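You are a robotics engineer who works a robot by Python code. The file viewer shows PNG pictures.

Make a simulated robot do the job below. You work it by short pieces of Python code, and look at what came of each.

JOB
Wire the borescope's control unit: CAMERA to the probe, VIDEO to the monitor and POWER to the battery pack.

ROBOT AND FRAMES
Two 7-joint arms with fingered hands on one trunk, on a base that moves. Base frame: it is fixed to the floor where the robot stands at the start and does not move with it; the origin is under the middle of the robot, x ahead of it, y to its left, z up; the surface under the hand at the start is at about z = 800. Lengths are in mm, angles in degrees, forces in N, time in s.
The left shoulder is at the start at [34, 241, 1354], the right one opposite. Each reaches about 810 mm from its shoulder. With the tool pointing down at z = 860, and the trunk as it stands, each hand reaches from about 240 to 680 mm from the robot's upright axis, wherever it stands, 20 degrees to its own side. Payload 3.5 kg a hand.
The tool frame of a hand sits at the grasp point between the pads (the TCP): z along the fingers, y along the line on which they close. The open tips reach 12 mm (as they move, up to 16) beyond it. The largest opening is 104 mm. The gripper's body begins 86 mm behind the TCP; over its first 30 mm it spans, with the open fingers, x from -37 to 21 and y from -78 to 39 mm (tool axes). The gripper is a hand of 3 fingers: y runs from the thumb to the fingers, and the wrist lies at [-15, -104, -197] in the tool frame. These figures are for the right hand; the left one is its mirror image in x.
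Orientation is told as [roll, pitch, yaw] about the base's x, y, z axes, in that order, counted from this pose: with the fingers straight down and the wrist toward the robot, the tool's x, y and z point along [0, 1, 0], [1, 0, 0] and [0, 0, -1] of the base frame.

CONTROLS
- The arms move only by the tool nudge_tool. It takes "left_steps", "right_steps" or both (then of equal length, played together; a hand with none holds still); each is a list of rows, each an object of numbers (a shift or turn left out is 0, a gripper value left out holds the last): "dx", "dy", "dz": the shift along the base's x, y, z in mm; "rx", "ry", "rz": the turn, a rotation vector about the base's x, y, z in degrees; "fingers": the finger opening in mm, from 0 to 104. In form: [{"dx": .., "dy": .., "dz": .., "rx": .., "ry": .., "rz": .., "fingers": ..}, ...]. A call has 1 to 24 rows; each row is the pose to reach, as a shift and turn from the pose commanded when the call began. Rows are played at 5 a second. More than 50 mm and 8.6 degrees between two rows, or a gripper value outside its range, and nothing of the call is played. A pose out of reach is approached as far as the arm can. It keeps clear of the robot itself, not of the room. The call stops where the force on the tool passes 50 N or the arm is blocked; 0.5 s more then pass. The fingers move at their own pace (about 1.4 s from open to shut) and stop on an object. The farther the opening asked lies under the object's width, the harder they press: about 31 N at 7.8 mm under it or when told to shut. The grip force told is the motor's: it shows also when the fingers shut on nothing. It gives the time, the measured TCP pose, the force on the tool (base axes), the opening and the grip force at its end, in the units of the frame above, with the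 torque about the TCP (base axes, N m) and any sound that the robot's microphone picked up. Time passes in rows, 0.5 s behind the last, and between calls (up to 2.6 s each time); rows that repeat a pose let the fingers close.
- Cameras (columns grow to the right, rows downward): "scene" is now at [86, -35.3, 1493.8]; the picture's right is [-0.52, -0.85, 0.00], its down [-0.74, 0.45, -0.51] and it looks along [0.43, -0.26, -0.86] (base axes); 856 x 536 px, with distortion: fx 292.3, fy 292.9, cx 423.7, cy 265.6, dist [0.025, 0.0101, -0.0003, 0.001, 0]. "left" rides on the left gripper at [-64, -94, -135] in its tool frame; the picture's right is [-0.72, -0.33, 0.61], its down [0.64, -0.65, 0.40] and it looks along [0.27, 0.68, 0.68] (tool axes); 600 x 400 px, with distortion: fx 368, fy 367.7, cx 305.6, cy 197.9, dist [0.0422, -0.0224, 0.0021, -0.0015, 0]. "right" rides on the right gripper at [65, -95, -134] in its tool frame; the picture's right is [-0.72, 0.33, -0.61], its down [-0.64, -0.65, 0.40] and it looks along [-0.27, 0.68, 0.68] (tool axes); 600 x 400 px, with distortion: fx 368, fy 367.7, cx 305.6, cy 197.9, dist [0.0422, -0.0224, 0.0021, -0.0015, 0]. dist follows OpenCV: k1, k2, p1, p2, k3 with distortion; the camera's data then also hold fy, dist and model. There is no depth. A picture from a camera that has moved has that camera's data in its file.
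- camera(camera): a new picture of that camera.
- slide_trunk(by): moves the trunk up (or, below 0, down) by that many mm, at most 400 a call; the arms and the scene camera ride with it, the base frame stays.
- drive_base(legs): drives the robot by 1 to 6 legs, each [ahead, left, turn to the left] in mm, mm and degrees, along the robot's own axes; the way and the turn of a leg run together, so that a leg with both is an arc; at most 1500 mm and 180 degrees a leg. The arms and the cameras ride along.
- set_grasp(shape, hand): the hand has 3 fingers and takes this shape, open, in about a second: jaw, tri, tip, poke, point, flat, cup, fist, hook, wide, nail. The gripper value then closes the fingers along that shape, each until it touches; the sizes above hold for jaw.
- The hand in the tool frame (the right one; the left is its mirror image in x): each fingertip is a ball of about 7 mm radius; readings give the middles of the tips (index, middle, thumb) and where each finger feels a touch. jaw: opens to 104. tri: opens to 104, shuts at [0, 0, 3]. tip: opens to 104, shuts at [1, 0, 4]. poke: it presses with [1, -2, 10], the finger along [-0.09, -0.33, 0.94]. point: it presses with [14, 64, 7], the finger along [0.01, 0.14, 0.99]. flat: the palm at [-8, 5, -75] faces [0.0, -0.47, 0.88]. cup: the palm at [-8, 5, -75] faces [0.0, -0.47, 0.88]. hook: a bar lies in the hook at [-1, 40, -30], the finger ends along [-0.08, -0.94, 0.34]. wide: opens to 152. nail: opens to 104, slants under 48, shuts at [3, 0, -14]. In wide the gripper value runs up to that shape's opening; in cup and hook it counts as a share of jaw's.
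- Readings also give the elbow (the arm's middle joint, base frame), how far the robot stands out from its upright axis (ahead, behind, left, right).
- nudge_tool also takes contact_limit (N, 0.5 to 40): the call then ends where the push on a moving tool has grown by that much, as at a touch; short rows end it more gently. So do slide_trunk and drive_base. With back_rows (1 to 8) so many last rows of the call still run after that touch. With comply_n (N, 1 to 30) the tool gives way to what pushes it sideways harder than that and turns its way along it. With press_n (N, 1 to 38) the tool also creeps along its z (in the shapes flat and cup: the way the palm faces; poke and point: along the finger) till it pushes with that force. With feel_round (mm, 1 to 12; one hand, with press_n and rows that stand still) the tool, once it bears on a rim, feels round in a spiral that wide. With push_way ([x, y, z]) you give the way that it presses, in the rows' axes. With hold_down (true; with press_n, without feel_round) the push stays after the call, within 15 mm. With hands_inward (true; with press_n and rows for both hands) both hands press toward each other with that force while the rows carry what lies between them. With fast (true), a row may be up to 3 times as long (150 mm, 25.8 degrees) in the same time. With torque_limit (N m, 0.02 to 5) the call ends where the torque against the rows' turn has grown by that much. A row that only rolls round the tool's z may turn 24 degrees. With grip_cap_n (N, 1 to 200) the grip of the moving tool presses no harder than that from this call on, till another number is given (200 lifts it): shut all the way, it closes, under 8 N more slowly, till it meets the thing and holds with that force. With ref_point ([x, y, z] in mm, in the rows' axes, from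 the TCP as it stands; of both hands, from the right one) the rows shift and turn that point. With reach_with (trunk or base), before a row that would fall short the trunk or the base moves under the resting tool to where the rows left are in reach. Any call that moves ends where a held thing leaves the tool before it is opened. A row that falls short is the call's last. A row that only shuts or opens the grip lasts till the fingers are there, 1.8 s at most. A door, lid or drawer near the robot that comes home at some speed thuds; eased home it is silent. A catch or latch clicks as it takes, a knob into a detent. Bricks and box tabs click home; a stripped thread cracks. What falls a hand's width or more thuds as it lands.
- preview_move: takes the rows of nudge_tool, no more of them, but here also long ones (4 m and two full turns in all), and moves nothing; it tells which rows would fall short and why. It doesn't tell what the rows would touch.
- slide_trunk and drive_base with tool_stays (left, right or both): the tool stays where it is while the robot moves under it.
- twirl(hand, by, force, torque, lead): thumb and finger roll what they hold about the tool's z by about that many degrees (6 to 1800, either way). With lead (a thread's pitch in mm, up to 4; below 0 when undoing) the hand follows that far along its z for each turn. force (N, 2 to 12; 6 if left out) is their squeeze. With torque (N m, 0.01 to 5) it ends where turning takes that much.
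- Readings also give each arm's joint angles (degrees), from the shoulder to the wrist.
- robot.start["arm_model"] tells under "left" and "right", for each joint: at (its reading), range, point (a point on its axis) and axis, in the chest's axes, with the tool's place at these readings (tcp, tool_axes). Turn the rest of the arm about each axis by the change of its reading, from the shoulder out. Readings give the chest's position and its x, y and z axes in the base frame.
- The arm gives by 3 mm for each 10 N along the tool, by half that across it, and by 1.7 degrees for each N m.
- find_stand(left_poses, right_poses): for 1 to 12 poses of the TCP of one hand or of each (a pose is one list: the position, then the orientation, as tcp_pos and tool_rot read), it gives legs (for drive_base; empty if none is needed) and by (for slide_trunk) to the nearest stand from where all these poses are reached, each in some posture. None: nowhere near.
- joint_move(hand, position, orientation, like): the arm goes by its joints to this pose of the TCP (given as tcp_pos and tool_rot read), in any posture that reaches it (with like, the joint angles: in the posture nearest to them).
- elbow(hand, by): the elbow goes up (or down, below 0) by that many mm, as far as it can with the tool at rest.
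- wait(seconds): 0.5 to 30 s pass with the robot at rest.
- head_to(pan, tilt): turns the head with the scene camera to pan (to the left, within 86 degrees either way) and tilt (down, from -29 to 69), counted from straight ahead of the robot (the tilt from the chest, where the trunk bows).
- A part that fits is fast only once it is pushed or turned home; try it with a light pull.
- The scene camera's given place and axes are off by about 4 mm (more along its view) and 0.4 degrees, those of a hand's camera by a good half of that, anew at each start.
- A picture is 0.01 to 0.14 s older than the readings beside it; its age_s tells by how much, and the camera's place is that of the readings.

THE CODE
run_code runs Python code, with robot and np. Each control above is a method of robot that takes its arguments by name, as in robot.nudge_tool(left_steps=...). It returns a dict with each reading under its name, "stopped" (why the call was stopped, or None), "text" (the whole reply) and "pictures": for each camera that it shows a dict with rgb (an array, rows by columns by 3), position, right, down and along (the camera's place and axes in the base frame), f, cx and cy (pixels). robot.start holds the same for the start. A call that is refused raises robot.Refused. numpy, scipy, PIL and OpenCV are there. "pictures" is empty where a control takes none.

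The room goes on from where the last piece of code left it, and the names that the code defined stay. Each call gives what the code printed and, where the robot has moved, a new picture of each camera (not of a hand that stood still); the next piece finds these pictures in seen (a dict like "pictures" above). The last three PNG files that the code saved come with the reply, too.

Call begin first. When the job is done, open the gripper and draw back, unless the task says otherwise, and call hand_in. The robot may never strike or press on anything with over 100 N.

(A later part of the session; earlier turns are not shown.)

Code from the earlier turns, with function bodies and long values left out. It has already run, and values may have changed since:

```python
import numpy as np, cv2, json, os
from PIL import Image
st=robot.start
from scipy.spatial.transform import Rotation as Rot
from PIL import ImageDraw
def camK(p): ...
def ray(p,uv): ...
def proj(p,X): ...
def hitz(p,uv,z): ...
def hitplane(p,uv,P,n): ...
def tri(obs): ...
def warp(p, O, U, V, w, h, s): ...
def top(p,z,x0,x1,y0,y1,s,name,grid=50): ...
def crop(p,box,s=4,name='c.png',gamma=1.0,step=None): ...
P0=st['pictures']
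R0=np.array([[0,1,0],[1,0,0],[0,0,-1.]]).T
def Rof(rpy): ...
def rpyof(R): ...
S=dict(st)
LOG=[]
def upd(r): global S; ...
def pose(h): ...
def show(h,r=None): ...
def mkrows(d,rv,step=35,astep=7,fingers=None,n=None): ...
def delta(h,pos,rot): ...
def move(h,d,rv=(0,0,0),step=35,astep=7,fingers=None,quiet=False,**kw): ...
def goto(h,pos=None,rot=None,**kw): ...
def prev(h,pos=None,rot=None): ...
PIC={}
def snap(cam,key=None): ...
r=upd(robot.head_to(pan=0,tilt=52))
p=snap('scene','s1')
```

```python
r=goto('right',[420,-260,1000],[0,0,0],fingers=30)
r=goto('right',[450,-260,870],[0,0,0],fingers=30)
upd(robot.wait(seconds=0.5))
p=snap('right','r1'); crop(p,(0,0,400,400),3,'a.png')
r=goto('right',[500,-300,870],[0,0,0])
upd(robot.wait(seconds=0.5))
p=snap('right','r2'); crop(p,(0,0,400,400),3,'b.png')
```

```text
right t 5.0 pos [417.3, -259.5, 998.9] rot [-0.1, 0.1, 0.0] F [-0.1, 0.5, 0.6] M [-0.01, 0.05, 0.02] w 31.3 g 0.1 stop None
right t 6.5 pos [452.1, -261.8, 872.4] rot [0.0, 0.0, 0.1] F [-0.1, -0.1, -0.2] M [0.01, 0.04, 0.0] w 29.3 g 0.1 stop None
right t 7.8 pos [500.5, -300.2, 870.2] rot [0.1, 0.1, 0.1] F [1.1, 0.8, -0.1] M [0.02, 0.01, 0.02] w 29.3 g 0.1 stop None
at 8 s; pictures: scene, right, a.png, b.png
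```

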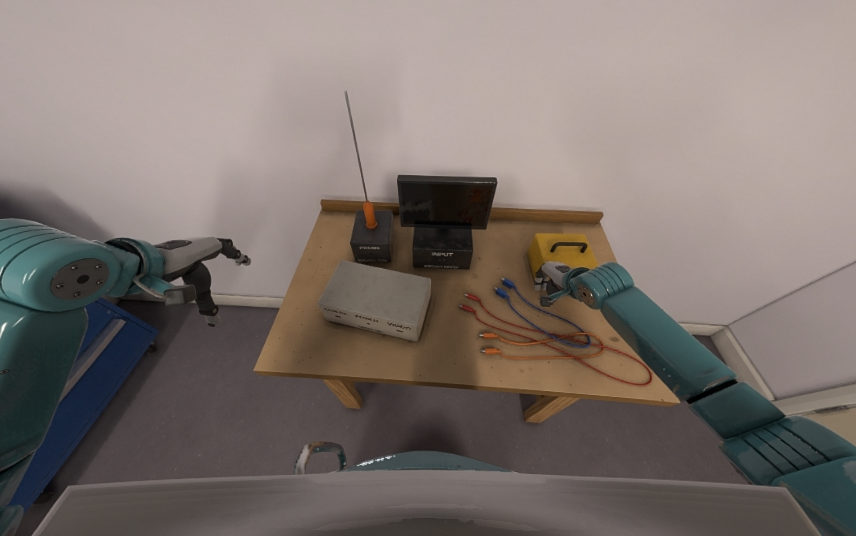

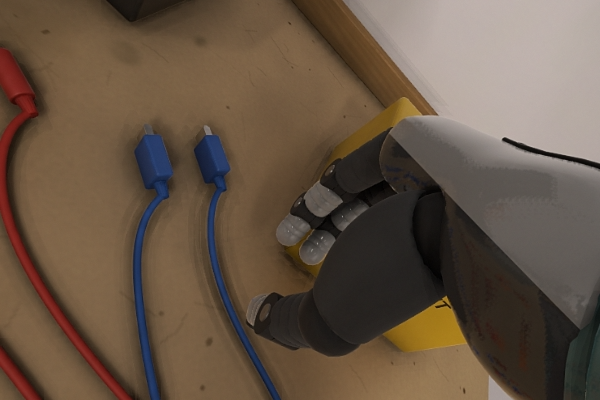

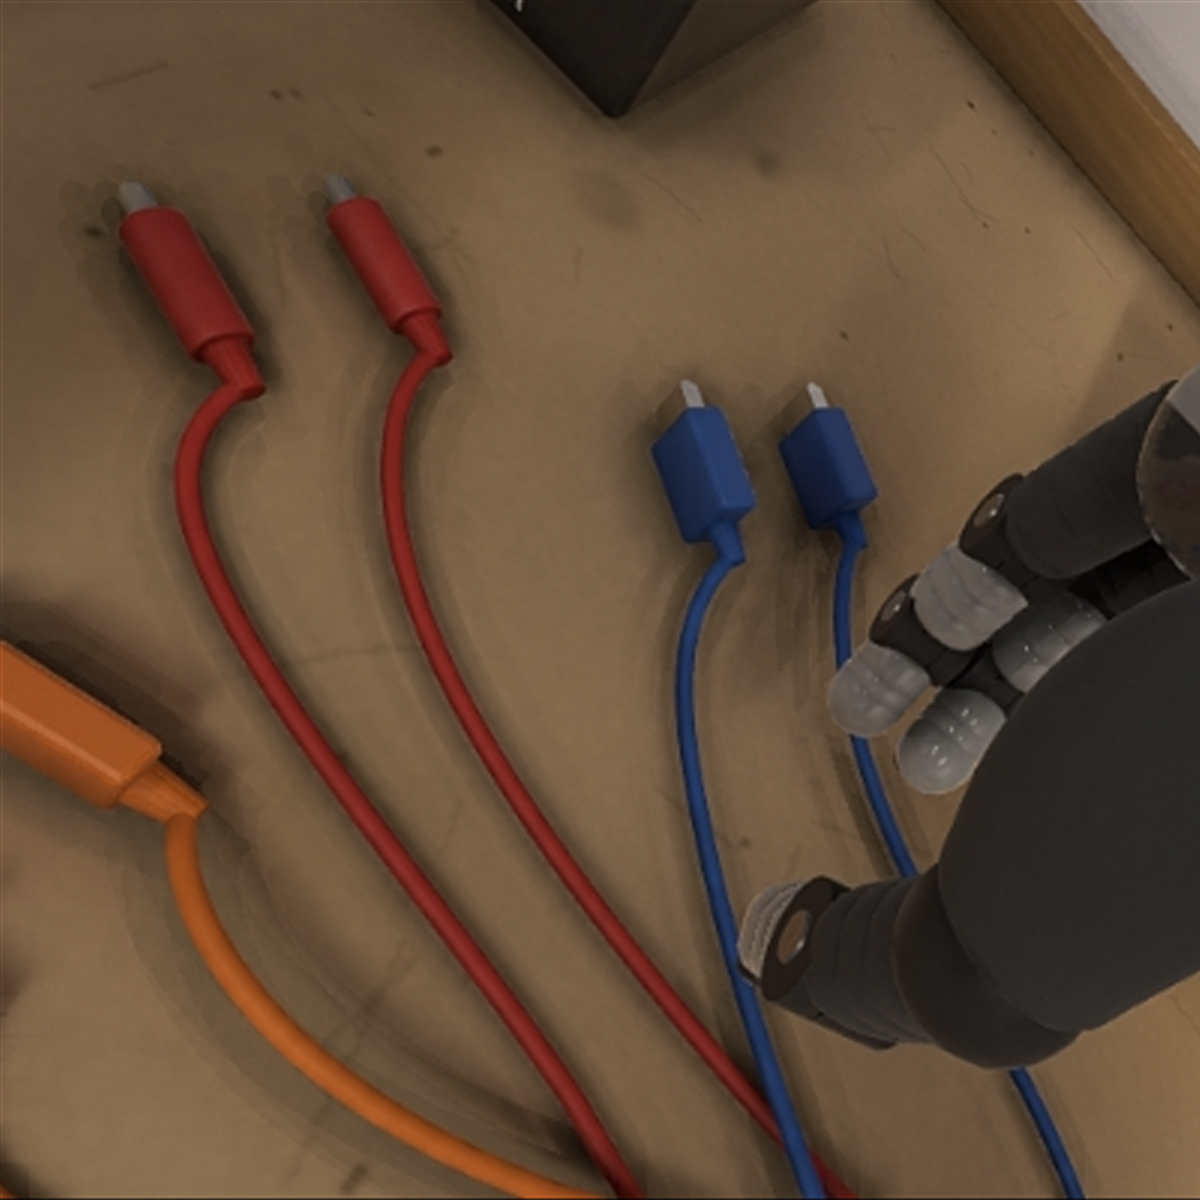

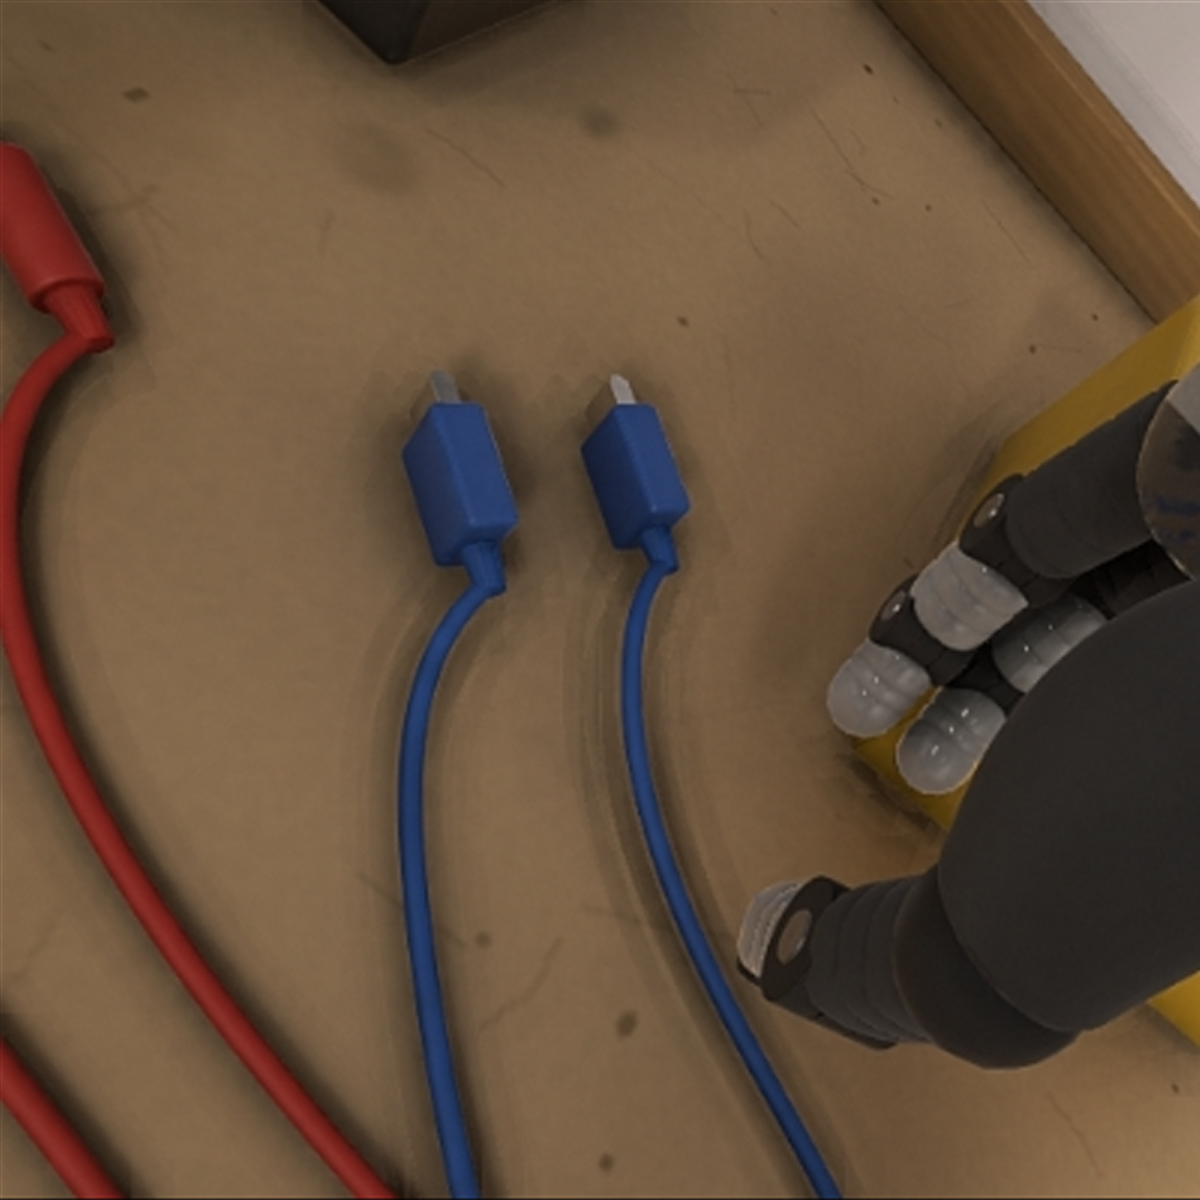

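```python
def camintool(p,h):
    s=p['state']; t=np.array(s[h+'_tcp_pos']); R=Rof(s[h+'_tool_rot'])
    K,d,Rc,c=camK(p); return R.T@(c-t), Rc@R
for k in('r1','r2'):
    print(k,PIC[k]['state']['right_tcp_pos'],PIC[k]['state']['right_tool_rot'],PIC[k]['position'],camintool(PIC[k],'right')[0]); print(np.round(camintool(PIC[k],'right')[1]*1000))
r1,r2=PIC['r1'],PIC['r2']
for a,b in [((434,151),(136,94)),((843,335),(683,321)),((970,104),(868,68)),((1119,357),(1032,349)),((614,118),(392,64))]:
    print(tri([(r1,np.array(a)/3),(r2,np.array(b)/3)]))
print(robot.camera(camera='right')['text'])
```

```text
r1 [452.1, -261.9, 872.5] [0.0, 0.0, 0.1] [ 355.7 -197.3 1006.9] [  64.77  -96.29 -134.4 ]
[[-720.  327. -613.]
 [-640. -653.  404.]
 [-269.  683.  679.]]
r2 [500.1, -299.9, 870.3] [0.0, 0.0, 0.1] [ 404.8 -235.2 1004.1] [  64.87  -95.19 -133.8 ]
[[-719.  326. -614.]
 [-641. -653.  404.]
 [-269.  684.  678.]]
(array([ 580.99, -113.48,  786.51]), [0.06, 0.06])
(array([ 647.12, -222.09,  782.97]), [0.07, 0.07])
(array([ 827.42, -206.03,  782.01]), [0.27, 0.27])
(array([ 775.05, -321.3 ,  778.81]), [0.14, 0.14])
(array([ 636.79, -132.13,  790.36]), [0.04, 0.04])
taken
at 8 s; pictures: none, as the robot has not moved
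```

```python
def look(h,pos,rot,key,**kw):
    r=goto(h,pos,rot,**kw); upd(robot.wait(seconds=0.5)); return snap(h,key)
p=look('right',[400,-230,870],[0,0,0],'r3'); crop(p,(0,0,400,400),3,'a.png')
p=look('right',[480,-160,920],[0,0,30],'r4'); crop(p,(0,0,600,400),2,'b.png')
p=look('right',[350,-40,920],[0,0,35],'r5'); crop(p,(0,0,600,400),2,'c.png')
```

```text
right t 9.6 pos [399.2, -229.9, 870.4] rot [0.0, -0.1, 0.0] F [-0.1, 0.2, -0.7] M [0.02, 0.01, -0.01] w 29.3 g 0.0 stop None
right t 11.6 pos [480.7, -158.6, 920.2] rot [0.1, 0.0, 29.6] F [-1.9, 1.2, -0.6] M [-0.03, -0.01, 0.01] w 29.3 g 0.1 stop None
right t 13.8 pos [349.7, -38.5, 920.7] rot [-0.2, -0.2, 34.8] F [-1.0, -0.5, -0.8] M [0.02, -0.01, 0.0] w 29.3 g 0.1 stop None
at 14 s; pictures: scene, right, a.png, b.png, c.png
```

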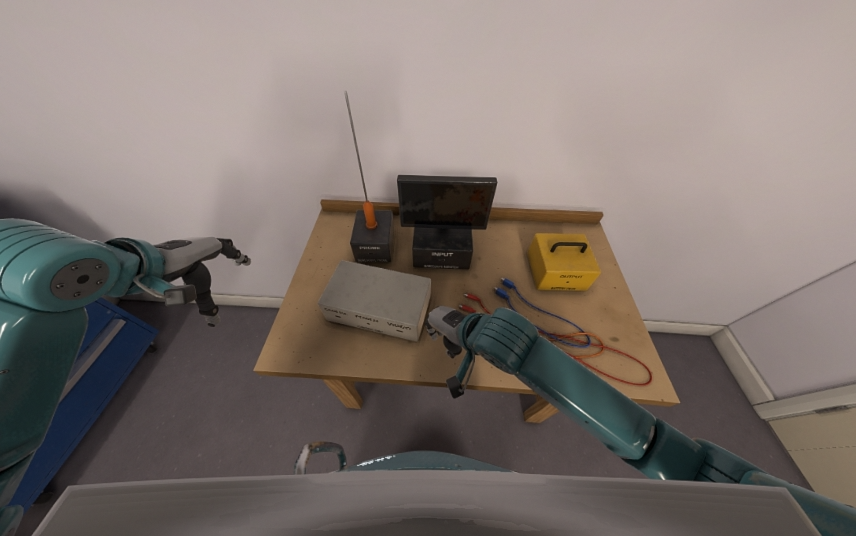

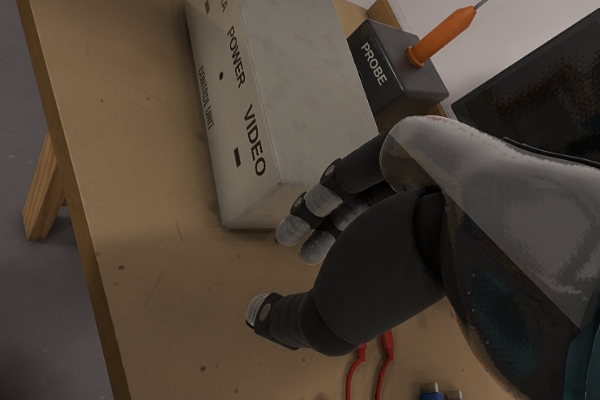

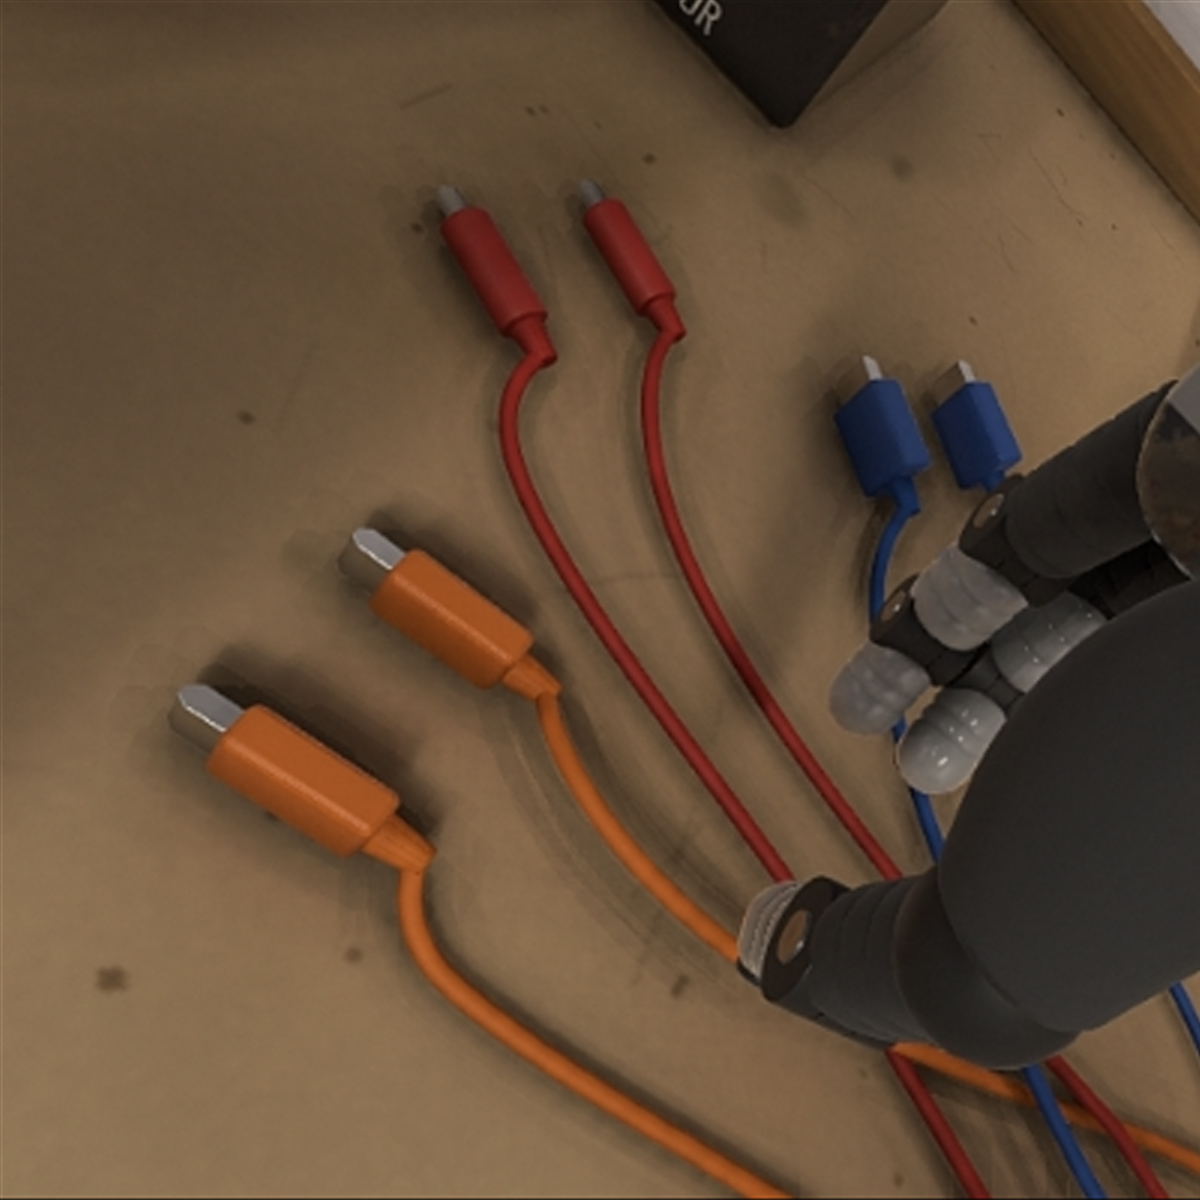

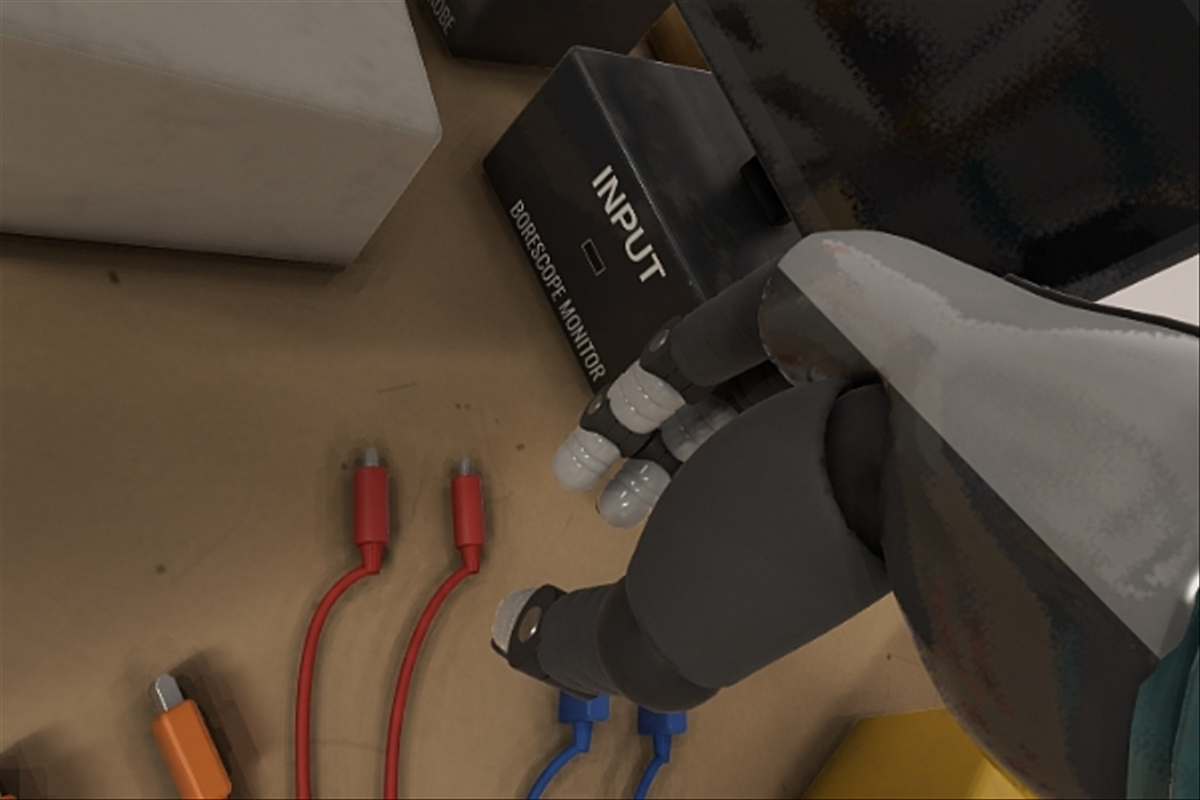

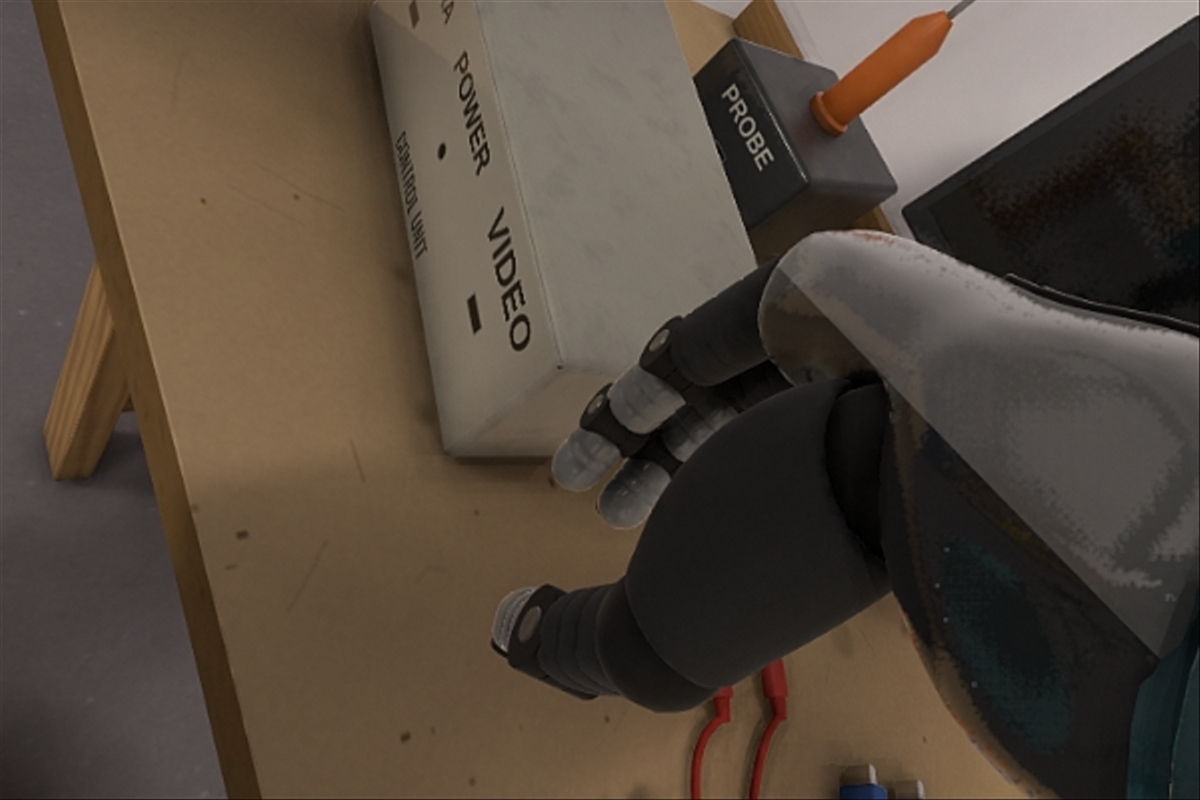

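```python
r3,r4,r5=PIC['r3'],PIC['r4'],PIC['r5']; rs=P0['right']; ls=P0['left']
A=lambda *a: np.array(a,float)
print('speck',tri([(r1,A(434,151)/3),(r2,A(136,94)/3),(r3,A(649,159)/3),(r4,A(520,447)/2),(rs,A(272,194)/3)]))
print('speck',tri([(r1,A(843,335)/3),(r2,A(683,321)/3),(r3,A(973,320)/3),(rs,A(553,305)/3)]))
print('speck',tri([(r3,A(246,417)/3),(r4,A(160,568)/2),(r5,A(607,719)/2)]))
print('speck',tri([(r4,A(114,277)/2),(ls,A(200+907/3,795/3))]))
print('mon br',tri([(r1,A(614,118)/3),(r2,A(392,64)/3),(r3,A(784,127)/3),(rs,A(397,168)/3)]))
print('mon bl',tri([(r4,A(483,165)/2),(ls,A(200+541/3,521/3))]))
print('mon tl',tri([(r4,A(574,46)/2),(ls,A(200+447/3,434/3))]))
print('mon port',tri([(r4,A(593,257)/2),(ls,A(200+661/3,357/3))]))
print('cu tbr',tri([(r4,A(441,135)/2),(ls,A(200+688/3,506/3))]))
print('cu bfr',tri([(r5,A(447,455)/2),(ls,A(200+945/3,966/3))]))
print('cu tfr',tri([(r5,A(560,368)/2),(ls,A(200+871/3,910/3))]))
print('video',tri([(r5,A(474,314)/2),(ls,A(200+765/3,995/3))]))
print('power',tri([(r5,A(442,151)/2),(ls,A(200+530/3,1070/3))]))
print('probe br',tri([(r4,A(452,55)/2),(ls,A(200+411/3,595/3))]))
print('cu bbr',hitz(r4,A(349,264)/2,790))
s1=PIC['s1']
print('screen tl',tri([(s1,A(230+503/3,100+226/3)),(P0['scene'],A(200+93/4,110+211/4))]))
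print('screen bl',tri([(r5,A(903,212)/2),(ls,A(200+300/3,375/3)),(s1,A(230+512/3,100+378/3))]))
print('screen tl',tri([(s1,A(230+501/3,100+243/3)),(ls,A(200+5/3,120/3))]))
```

```text
speck (array([ 576.81, -114.88,  789.63]), [0.74, 1.46, 1.19, 1.43, 0.96])
speck (array([ 638.68, -221.23,  789.14]), [0.32, 1.7, 1.04, 1.55])
speck (array([ 428.51, -107.94,  793.61]), [0.72, 0.69, 0.31])
speck (array([452.2 , -11.28, 797.31]), [2.84, 2.84])
mon br (array([ 634.81, -132.32,  791.96]), [0.25, 0.64, 0.75, 0.65])
mon bl (array([640.76,  30.  , 796.51]), [5.79, 5.79])
mon tl (array([637.02,  29.8 , 882.31]), [4.43, 4.43])
mon port (array([632.29, -52.17, 838.39]), [4.47, 4.47])
cu tbr (array([533.86, -19.99, 884.23]), [3.37, 3.37])
cu bfr (array([409.56,  16.59, 786.  ]), [1.7, 1.7])
cu tfr (array([408.35,  16.57, 872.58]), [1.92, 1.92])
video (array([417.76,  60.71, 829.68]), [1.76, 1.76])
power (array([438.48, 141.76, 828.81]), [1.66, 1.66])
probe br (array([658.81, 101.03, 796.96]), [5.25, 5.25])
cu bbr [537.17 -14.28 790.  ]
screen tl (array([ 741.96,   64.62, 1058.75]), [0.95, 0.95])
screen bl (array([725.35,  67.44, 895.33]), [3.03, 2.51, 1.07])
screen tl (array([ 705.62,   62.68, 1067.7 ]), [1.55, 1.55])
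at 14 s; pictures: none, as the robot has not moved
```

```python
ZT=791.
def obox(c,half,yaw): return (np.array(c,float),np.array(half,float),Rot.from_euler('z',yaw,degrees=True).as_matrix())
def facebox(fr,yaw,w,dep,h,z0=ZT):
    # fr: front right corner (as seen by the robot), yaw: azimuth into the face
    a=np.radians(yaw); n=A(np.cos(a),np.sin(a),0); l=A(-np.sin(a),np.cos(a),0)
    c=A(fr[0],fr[1],z0)+n*dep/2+l*w/2+A(0,0,h/2); return obox(c,[dep/2,w/2,h/2],yaw)
WORLD={'table':obox([560,-90,ZT-15],[265,480,15],-4),
 'cu':facebox([407,16],-13.5,243,135,88),
 'mon':facebox([634,-133],-2,164,125,90),
 'screen':facebox([700,-172],-2,240,50,190,885),
 'probe':facebox([658,100],0,100,100,95),
 'rod':obox([708,152,1100],[18,18,250],0),
 'bat':facebox([558,-318],-1,135,100,135)}
def handpts(h,w):
    P=[]
    for x in(6,-11):
        tip=A(x,7+w/2,4); mid=A(x,22+w*0.4,-45); kn=A(x,22,-95)
        for f in np.linspace(0,1,5): P.append((tip*(1-f)+mid*f,8+4*f)); P.append((mid*(1-f)+kn*f,13+3*f))
    tip=A(0,-8-w/2,3); mid=A(0,-28-w*0.3,-45); kn=A(-3,-32,-100)
    for f in np.linspace(0,1,5): P.append((tip*(1-f)+mid*f,8+8*f)); P.append((mid*(1-f)+kn*f,18+8*f))
    for f in np.linspace(0,1,6): P.append((A(-8,5,-100)*(1-f)+A(-15,-104,-197)*f,33+20*f))
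    P.append((A(65,-95,-134),25)); P.append((A(40,-100,-160),15))
    X=np.array([p for p,r in P]); r=np.array([r for p,r in P],float)
    if h=='left': X[:,0]*=-1
    return X,r
def clear(h,pos,rot,w=None,skip=()):
    R=np.array(rot,float); R=Rof(R) if R.ndim==1 else R
    X,r=handpts(h,S[h+'_width'] if w is None else w); X=X@R.T+np.array(pos,float)
    out={}
    for k,(c,hf,Rb) in WORLD.items():
        if k in skip: continue
        q=np.abs((X-c)@Rb)-hf
        d=np.linalg.norm(np.maximum(q,0),axis=1)+np.minimum(q.max(1),0)-r
        out[k]=round(float(d.min()),1)
    return out
def pathclear(h,pos,rot,w=None):
    p,R=pose(h); d,rv=delta(h,pos,rot); m={}
    for f in np.linspace(0,1,25):
        c=clear(h,p+d*f,Rot.from_rotvec(rv*f,degrees=True).as_matrix()@R,w)
        for k,v in c.items(): m[k]=min(m.get(k,1e9),v)
    return {k:v for k,v in m.items() if v<60}
CAMT={'right':(A(65,-95,-134),np.array([[-.72,.327,-.613],[-.64,-.653,.404],[-.269,.683,.679]])),
      'left':(A(-64,-94,-135),np.array([[-.72,-.327,.613],[.64,-.653,.404],[.269,.683,.679]]))}
def fakecam(h,pos,rot):
    R=np.array(rot,float); R=Rof(R) if R.ndim==1 else R
    t,M=CAMT[h]; Rc=M@R.T
    return dict(position=np.array(pos)+R@t,right=Rc[0],down=Rc[1],along=Rc[2],f=368.,fy=367.7,cx=305.6,cy=197.9,dist=A(0.0422,-0.0224,0.0021,-0.0015,0))
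def viewpose(h,target,rot,uv,dist):
    c=fakecam(h,[0,0,0],rot); o,v=ray(c,uv)
    pos=np.array(target,float)-v*dist-o
    print('ray az/el',np.degrees(np.arctan2(v[1],v[0])).round(0),np.degrees(np.arcsin(v[2])).round(0),'cam',pos+o,'tcp',pos,{k:x for k,x in clear(h,pos,rot).items() if x<60})
    return pos
for rot,uv,dist in [([0,-35,-10],(170,150),150),([-20,-40,0],(170,120),150),([-30,-35,0],(200,100),140),([-30,-40,10],(200,100),140)]:
    pos=viewpose('right',[418,60,830],rot,uv,dist); prev('right',pos,rot)
```

```text
ray az/el -6.0 -18.0 cam [275.75  74.03 875.48] tcp [416.79 -16.84 820.2 ] {'table': 5.7, 'cu': 10.5}
every row is in reach
right fingertips at the last pose, as now bent (base frame): [[438.0, -15.0, 830.0], [435.0, -32.0, 830.0], [400.0, -14.0, 805.0]]
ray az/el -8.0 -9.0 cam [271.52  81.85 853.77] tcp [410.94 -25.06 835.41] {'table': 19.7, 'cu': 7.6}
every row is in reach
right fingertips at the last pose, as now bent (base frame): [[432.0, -21.0, 846.0], [428.0, -37.0, 850.0], [395.0, -27.0, 819.0]]
ray az/el -15.0 -7.0 cam [284.06  96.7  847.7 ] tcp [409.8  -26.59 833.75] {'table': 19.6, 'cu': -0.3}
right hand would fall short: row 12 (row 12: the arm would meet the robot's body; short by 4.0 mm and 3.0 degrees; the last pose is in reach with the trunk moved by -50.0 mm; with reach_with the robot looks for a place from which the rows are in reach)
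right fingertips at the last pose, as now bent (base frame): [[432.0, -24.0, 842.0], [427.0, -39.0, 849.0], [393.0, -29.0, 819.0]]
ray az/el -5.0 -2.0 cam [278.71  72.71 835.96] tcp [424.67 -26.75 833.02] {'table': 17.5, 'cu': -1.6}
every row is in reach
right fingertips at the last pose, as now bent (base frame): [[445.0, -20.0, 843.0], [442.0, -36.0, 849.0], [410.0, -31.0, 817.0]]
at 14 s; pictures: scene
```

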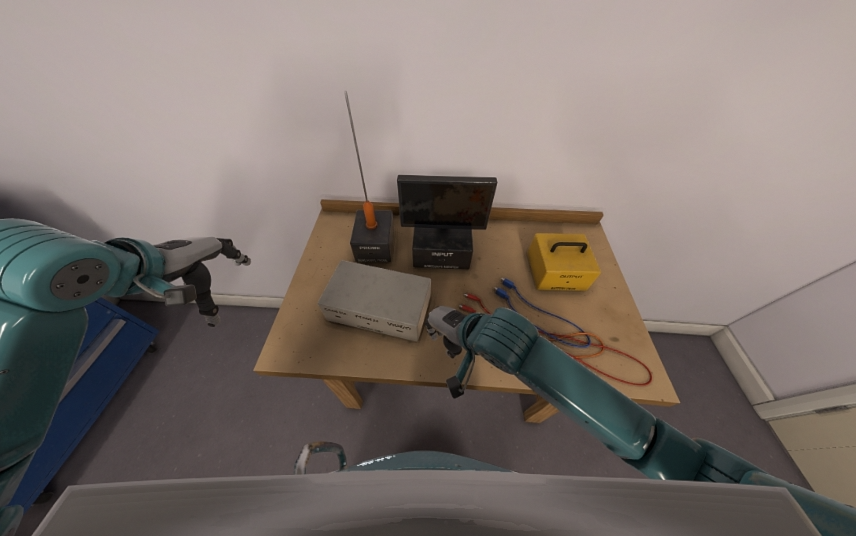

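```python
def safe(h,pos,rot,minc=8,w=None,**kw):
    m=pathclear(h,pos,rot,w); print('clear',m)
    assert all(v>=minc for v in m.values()),'too near'
    return goto(h,pos,rot,**kw)
def slook(h,pos,rot,key,minc=8,**kw):
    r=safe(h,pos,rot,minc,**kw); upd(robot.wait(seconds=0.5)); return snap(h,key)
safe('right',[390,-45,900],[-15,-38,0])
p=slook('right',[400,-35,838],[-15,-38,0],'r6',contact_limit=8)
uv=proj(p,[418,60,830])[0]; print(uv)
crop(p,(int(uv[0])-50,int(uv[1])-50,int(uv[0])+50,int(uv[1])+50),10,'a.png',gamma=0.6)
```

```text
clear {'cu': 51.6}
right t 16.6 pos [389.5, -45.0, 901.2] rot [-14.8, -38.2, 0.0] F [-0.6, 0.1, 0.1] M [-0.01, -0.02, -0.03] w 29.3 g 0.0 stop None
clear {'table': 22.8, 'cu': 23.4}
right t 19.8 pos [398.7, -35.6, 840.2] rot [-14.9, -37.5, 0.1] F [-0.6, -0.9, -0.1] M [0.02, -0.02, 0.01] w 29.3 g 0.2 stop None
[137.75 105.35]
at 20 s; pictures: scene, right, a.png
```

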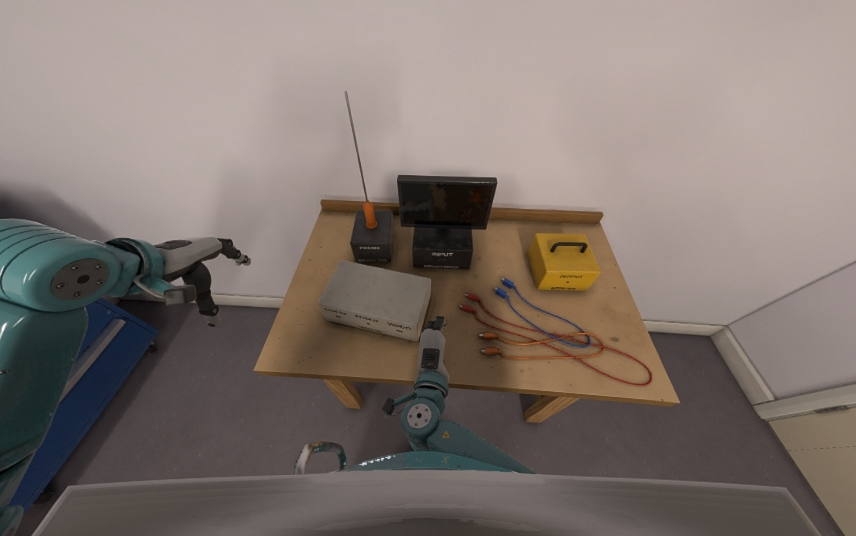

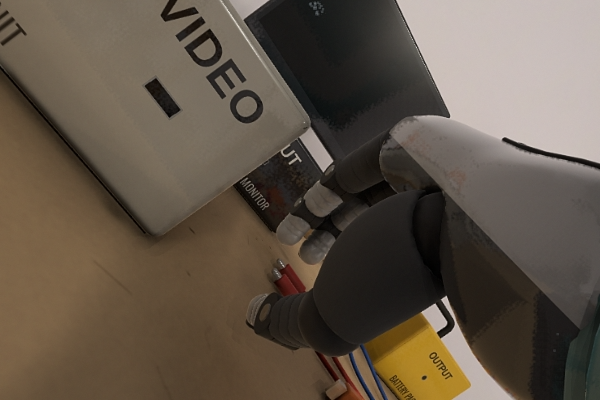

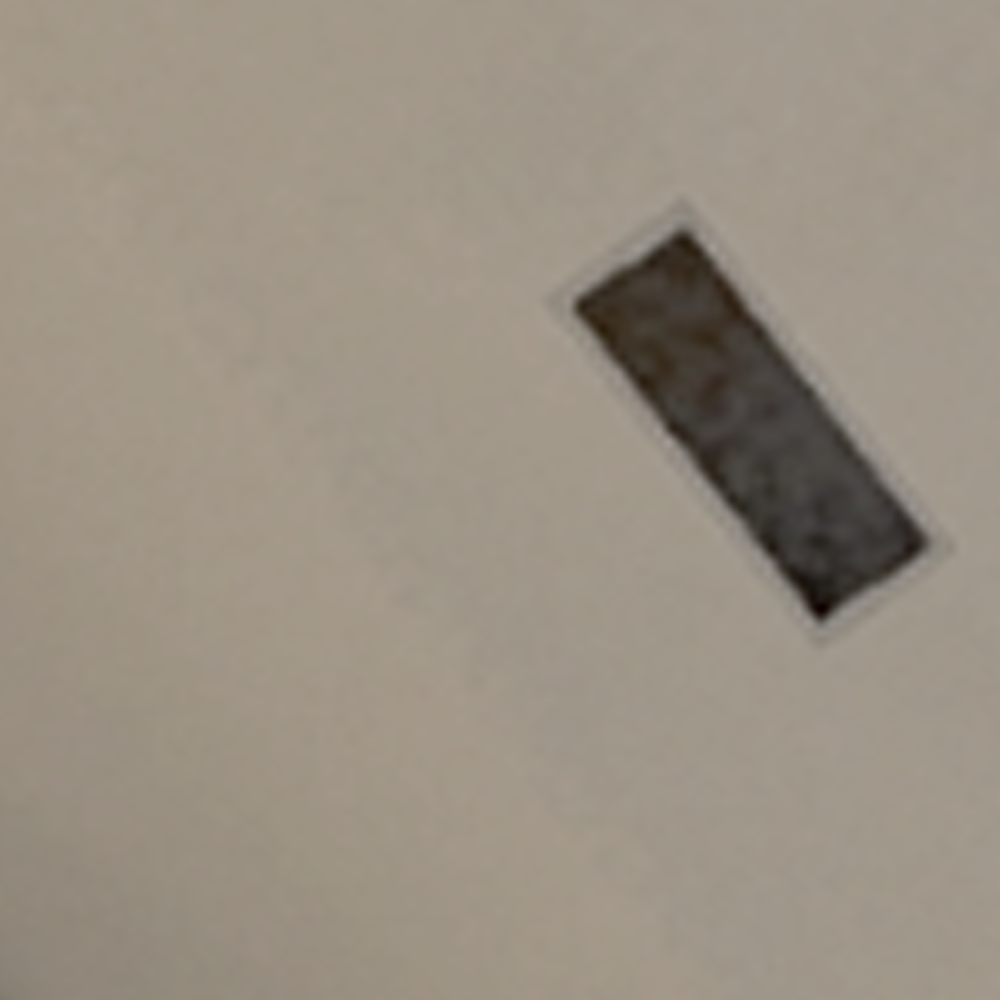

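```python
crop(PIC['r6'],(250,240,390,400),7,'a.png',gamma=0.7)
safe('right',[370,-35,850],[-15,-25,0])
pos=viewpose('right',[450,185,830],[-10,-20,20],(150,150),200); prev('right',pos,[-10,-20,20])
pos=viewpose('right',[450,185,830],[-10,-20,35],(150,150),200); prev('right',pos,[-10,-20,35])
```

```text
clear {'table': 25.2, 'cu': 25.5}
right t 21.1 pos [368.5, -35.0, 847.2] rot [-15.2, -25.2, 0.2] F [-0.5, -0.3, -0.1] M [-0.03, -0.01, 0.03] w 29.3 g 0.2 stop None
ray az/el 18.0 -35.0 cam [293.1  135.52 943.73] tcp [445.62  98.15 862.82] {'table': 53.3, 'cu': -21.5}
every row is in reach
right fingertips at the last pose, as now bent (base frame): [[468.0, 111.0, 866.0], [473.0, 95.0, 868.0], [430.0, 91.0, 852.0]]
ray az/el 33.0 -35.0 cam [311.25  96.6  943.73] tcp [468.25  99.98 862.82] {'table': 53.3, 'cu': -34.7}
every row is in reach
right fingertips at the last pose, as now bent (base frame): [[487.0, 118.0, 866.0], [496.0, 103.0, 868.0], [455.0, 88.0, 852.0]]
at 21 s; pictures: scene, right, a.png
```

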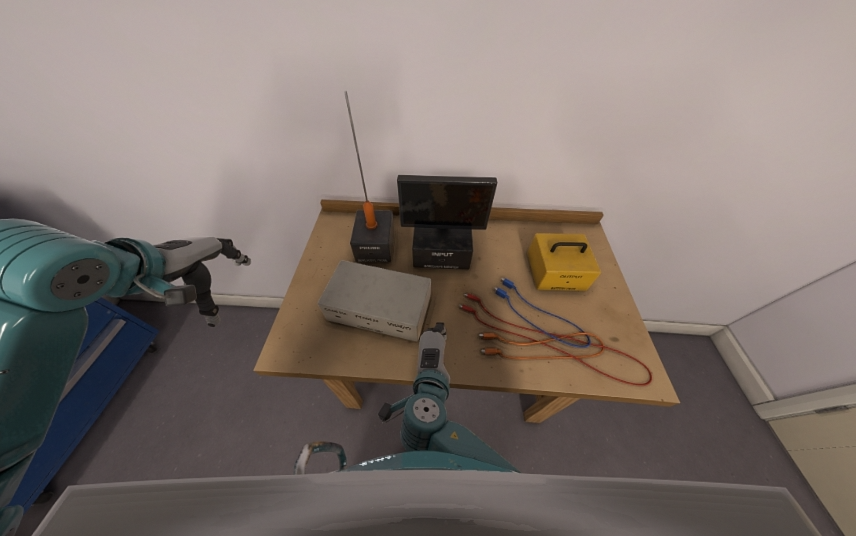

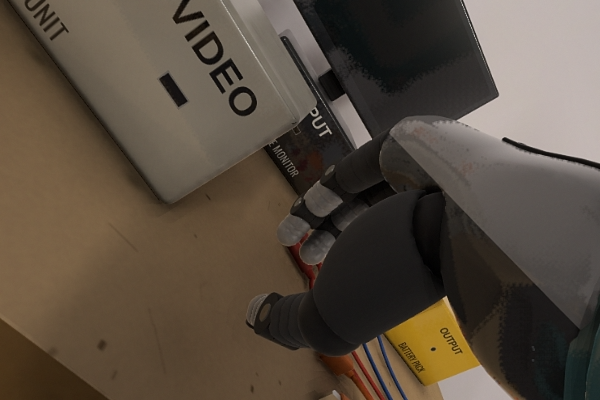

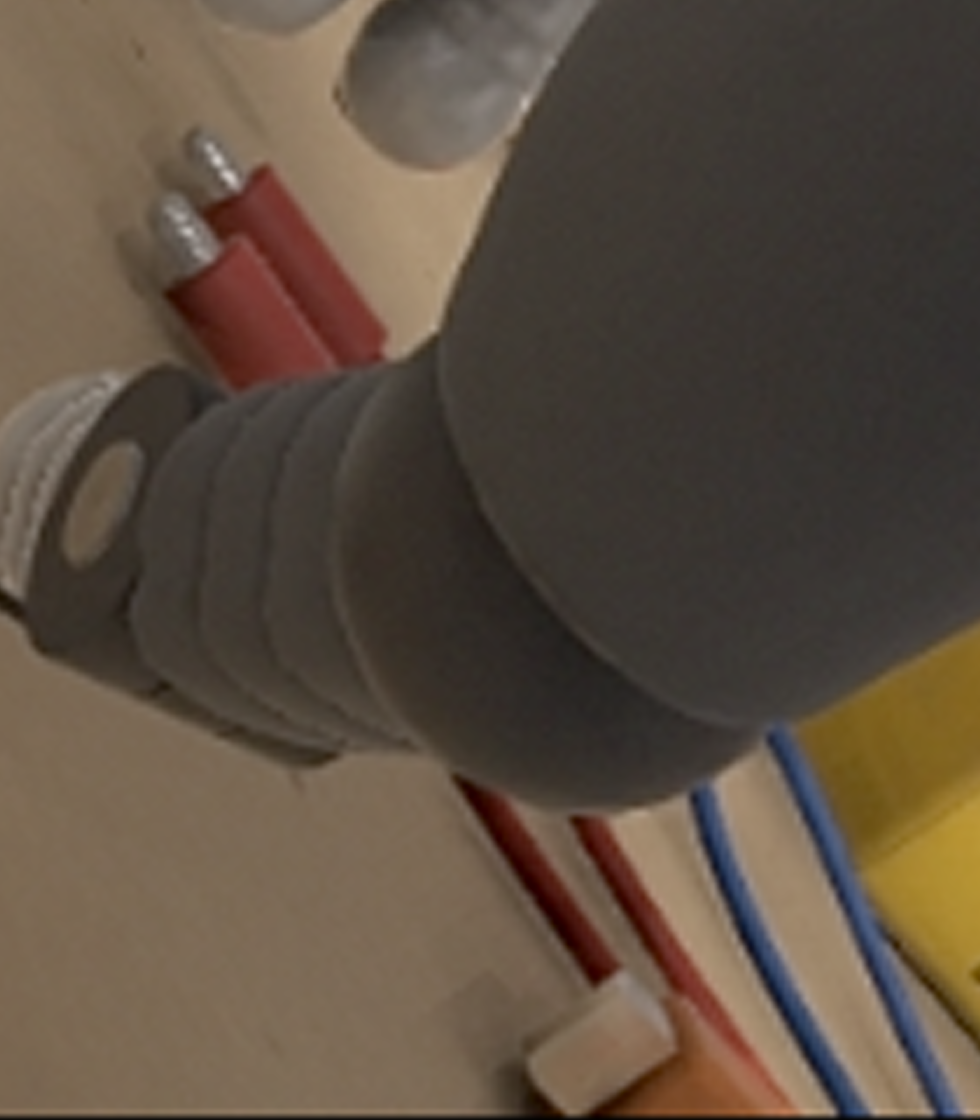

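```python
snap('right','r7')
safe('right',[360,-30,880],[-10,-20,20])
p=slook('right',[372,90,835],[-10,-20,25],'r8'); crop(p,(0,0,600,400),2,'a.png')
p=slook('right',[395,165,832],[0,-15,30],'r9'); crop(p,(0,0,600,400),2,'b.png')
```

```text
clear {'table': 35.9, 'cu': 33.3}
right t 22.4 pos [363.1, -29.6, 880.2] rot [-10.3, -19.9, 20.1] F [0.7, 0.1, 0.4] M [-0.01, -0.02, -0.02] w 29.3 g 0.0 stop None
clear {'table': 25.5, 'cu': 8.4}
right t 24.4 pos [371.9, 90.3, 833.6] rot [-9.8, -20.0, 24.6] F [-0.1, 0.5, 0.1] M [-0.02, 0.01, -0.02] w 29.8 g 0.1 stop None
clear {'table': 24.2, 'cu': 11.1}
right t 25.9 pos [395.8, 166.3, 831.2] rot [-0.4, -14.7, 30.1] F [0.6, 0.5, 0.1] M [0.01, 0.01, -0.02] w 29.8 g 0.0 stop None
at 26 s; pictures: scene, right, a.png, b.png
```

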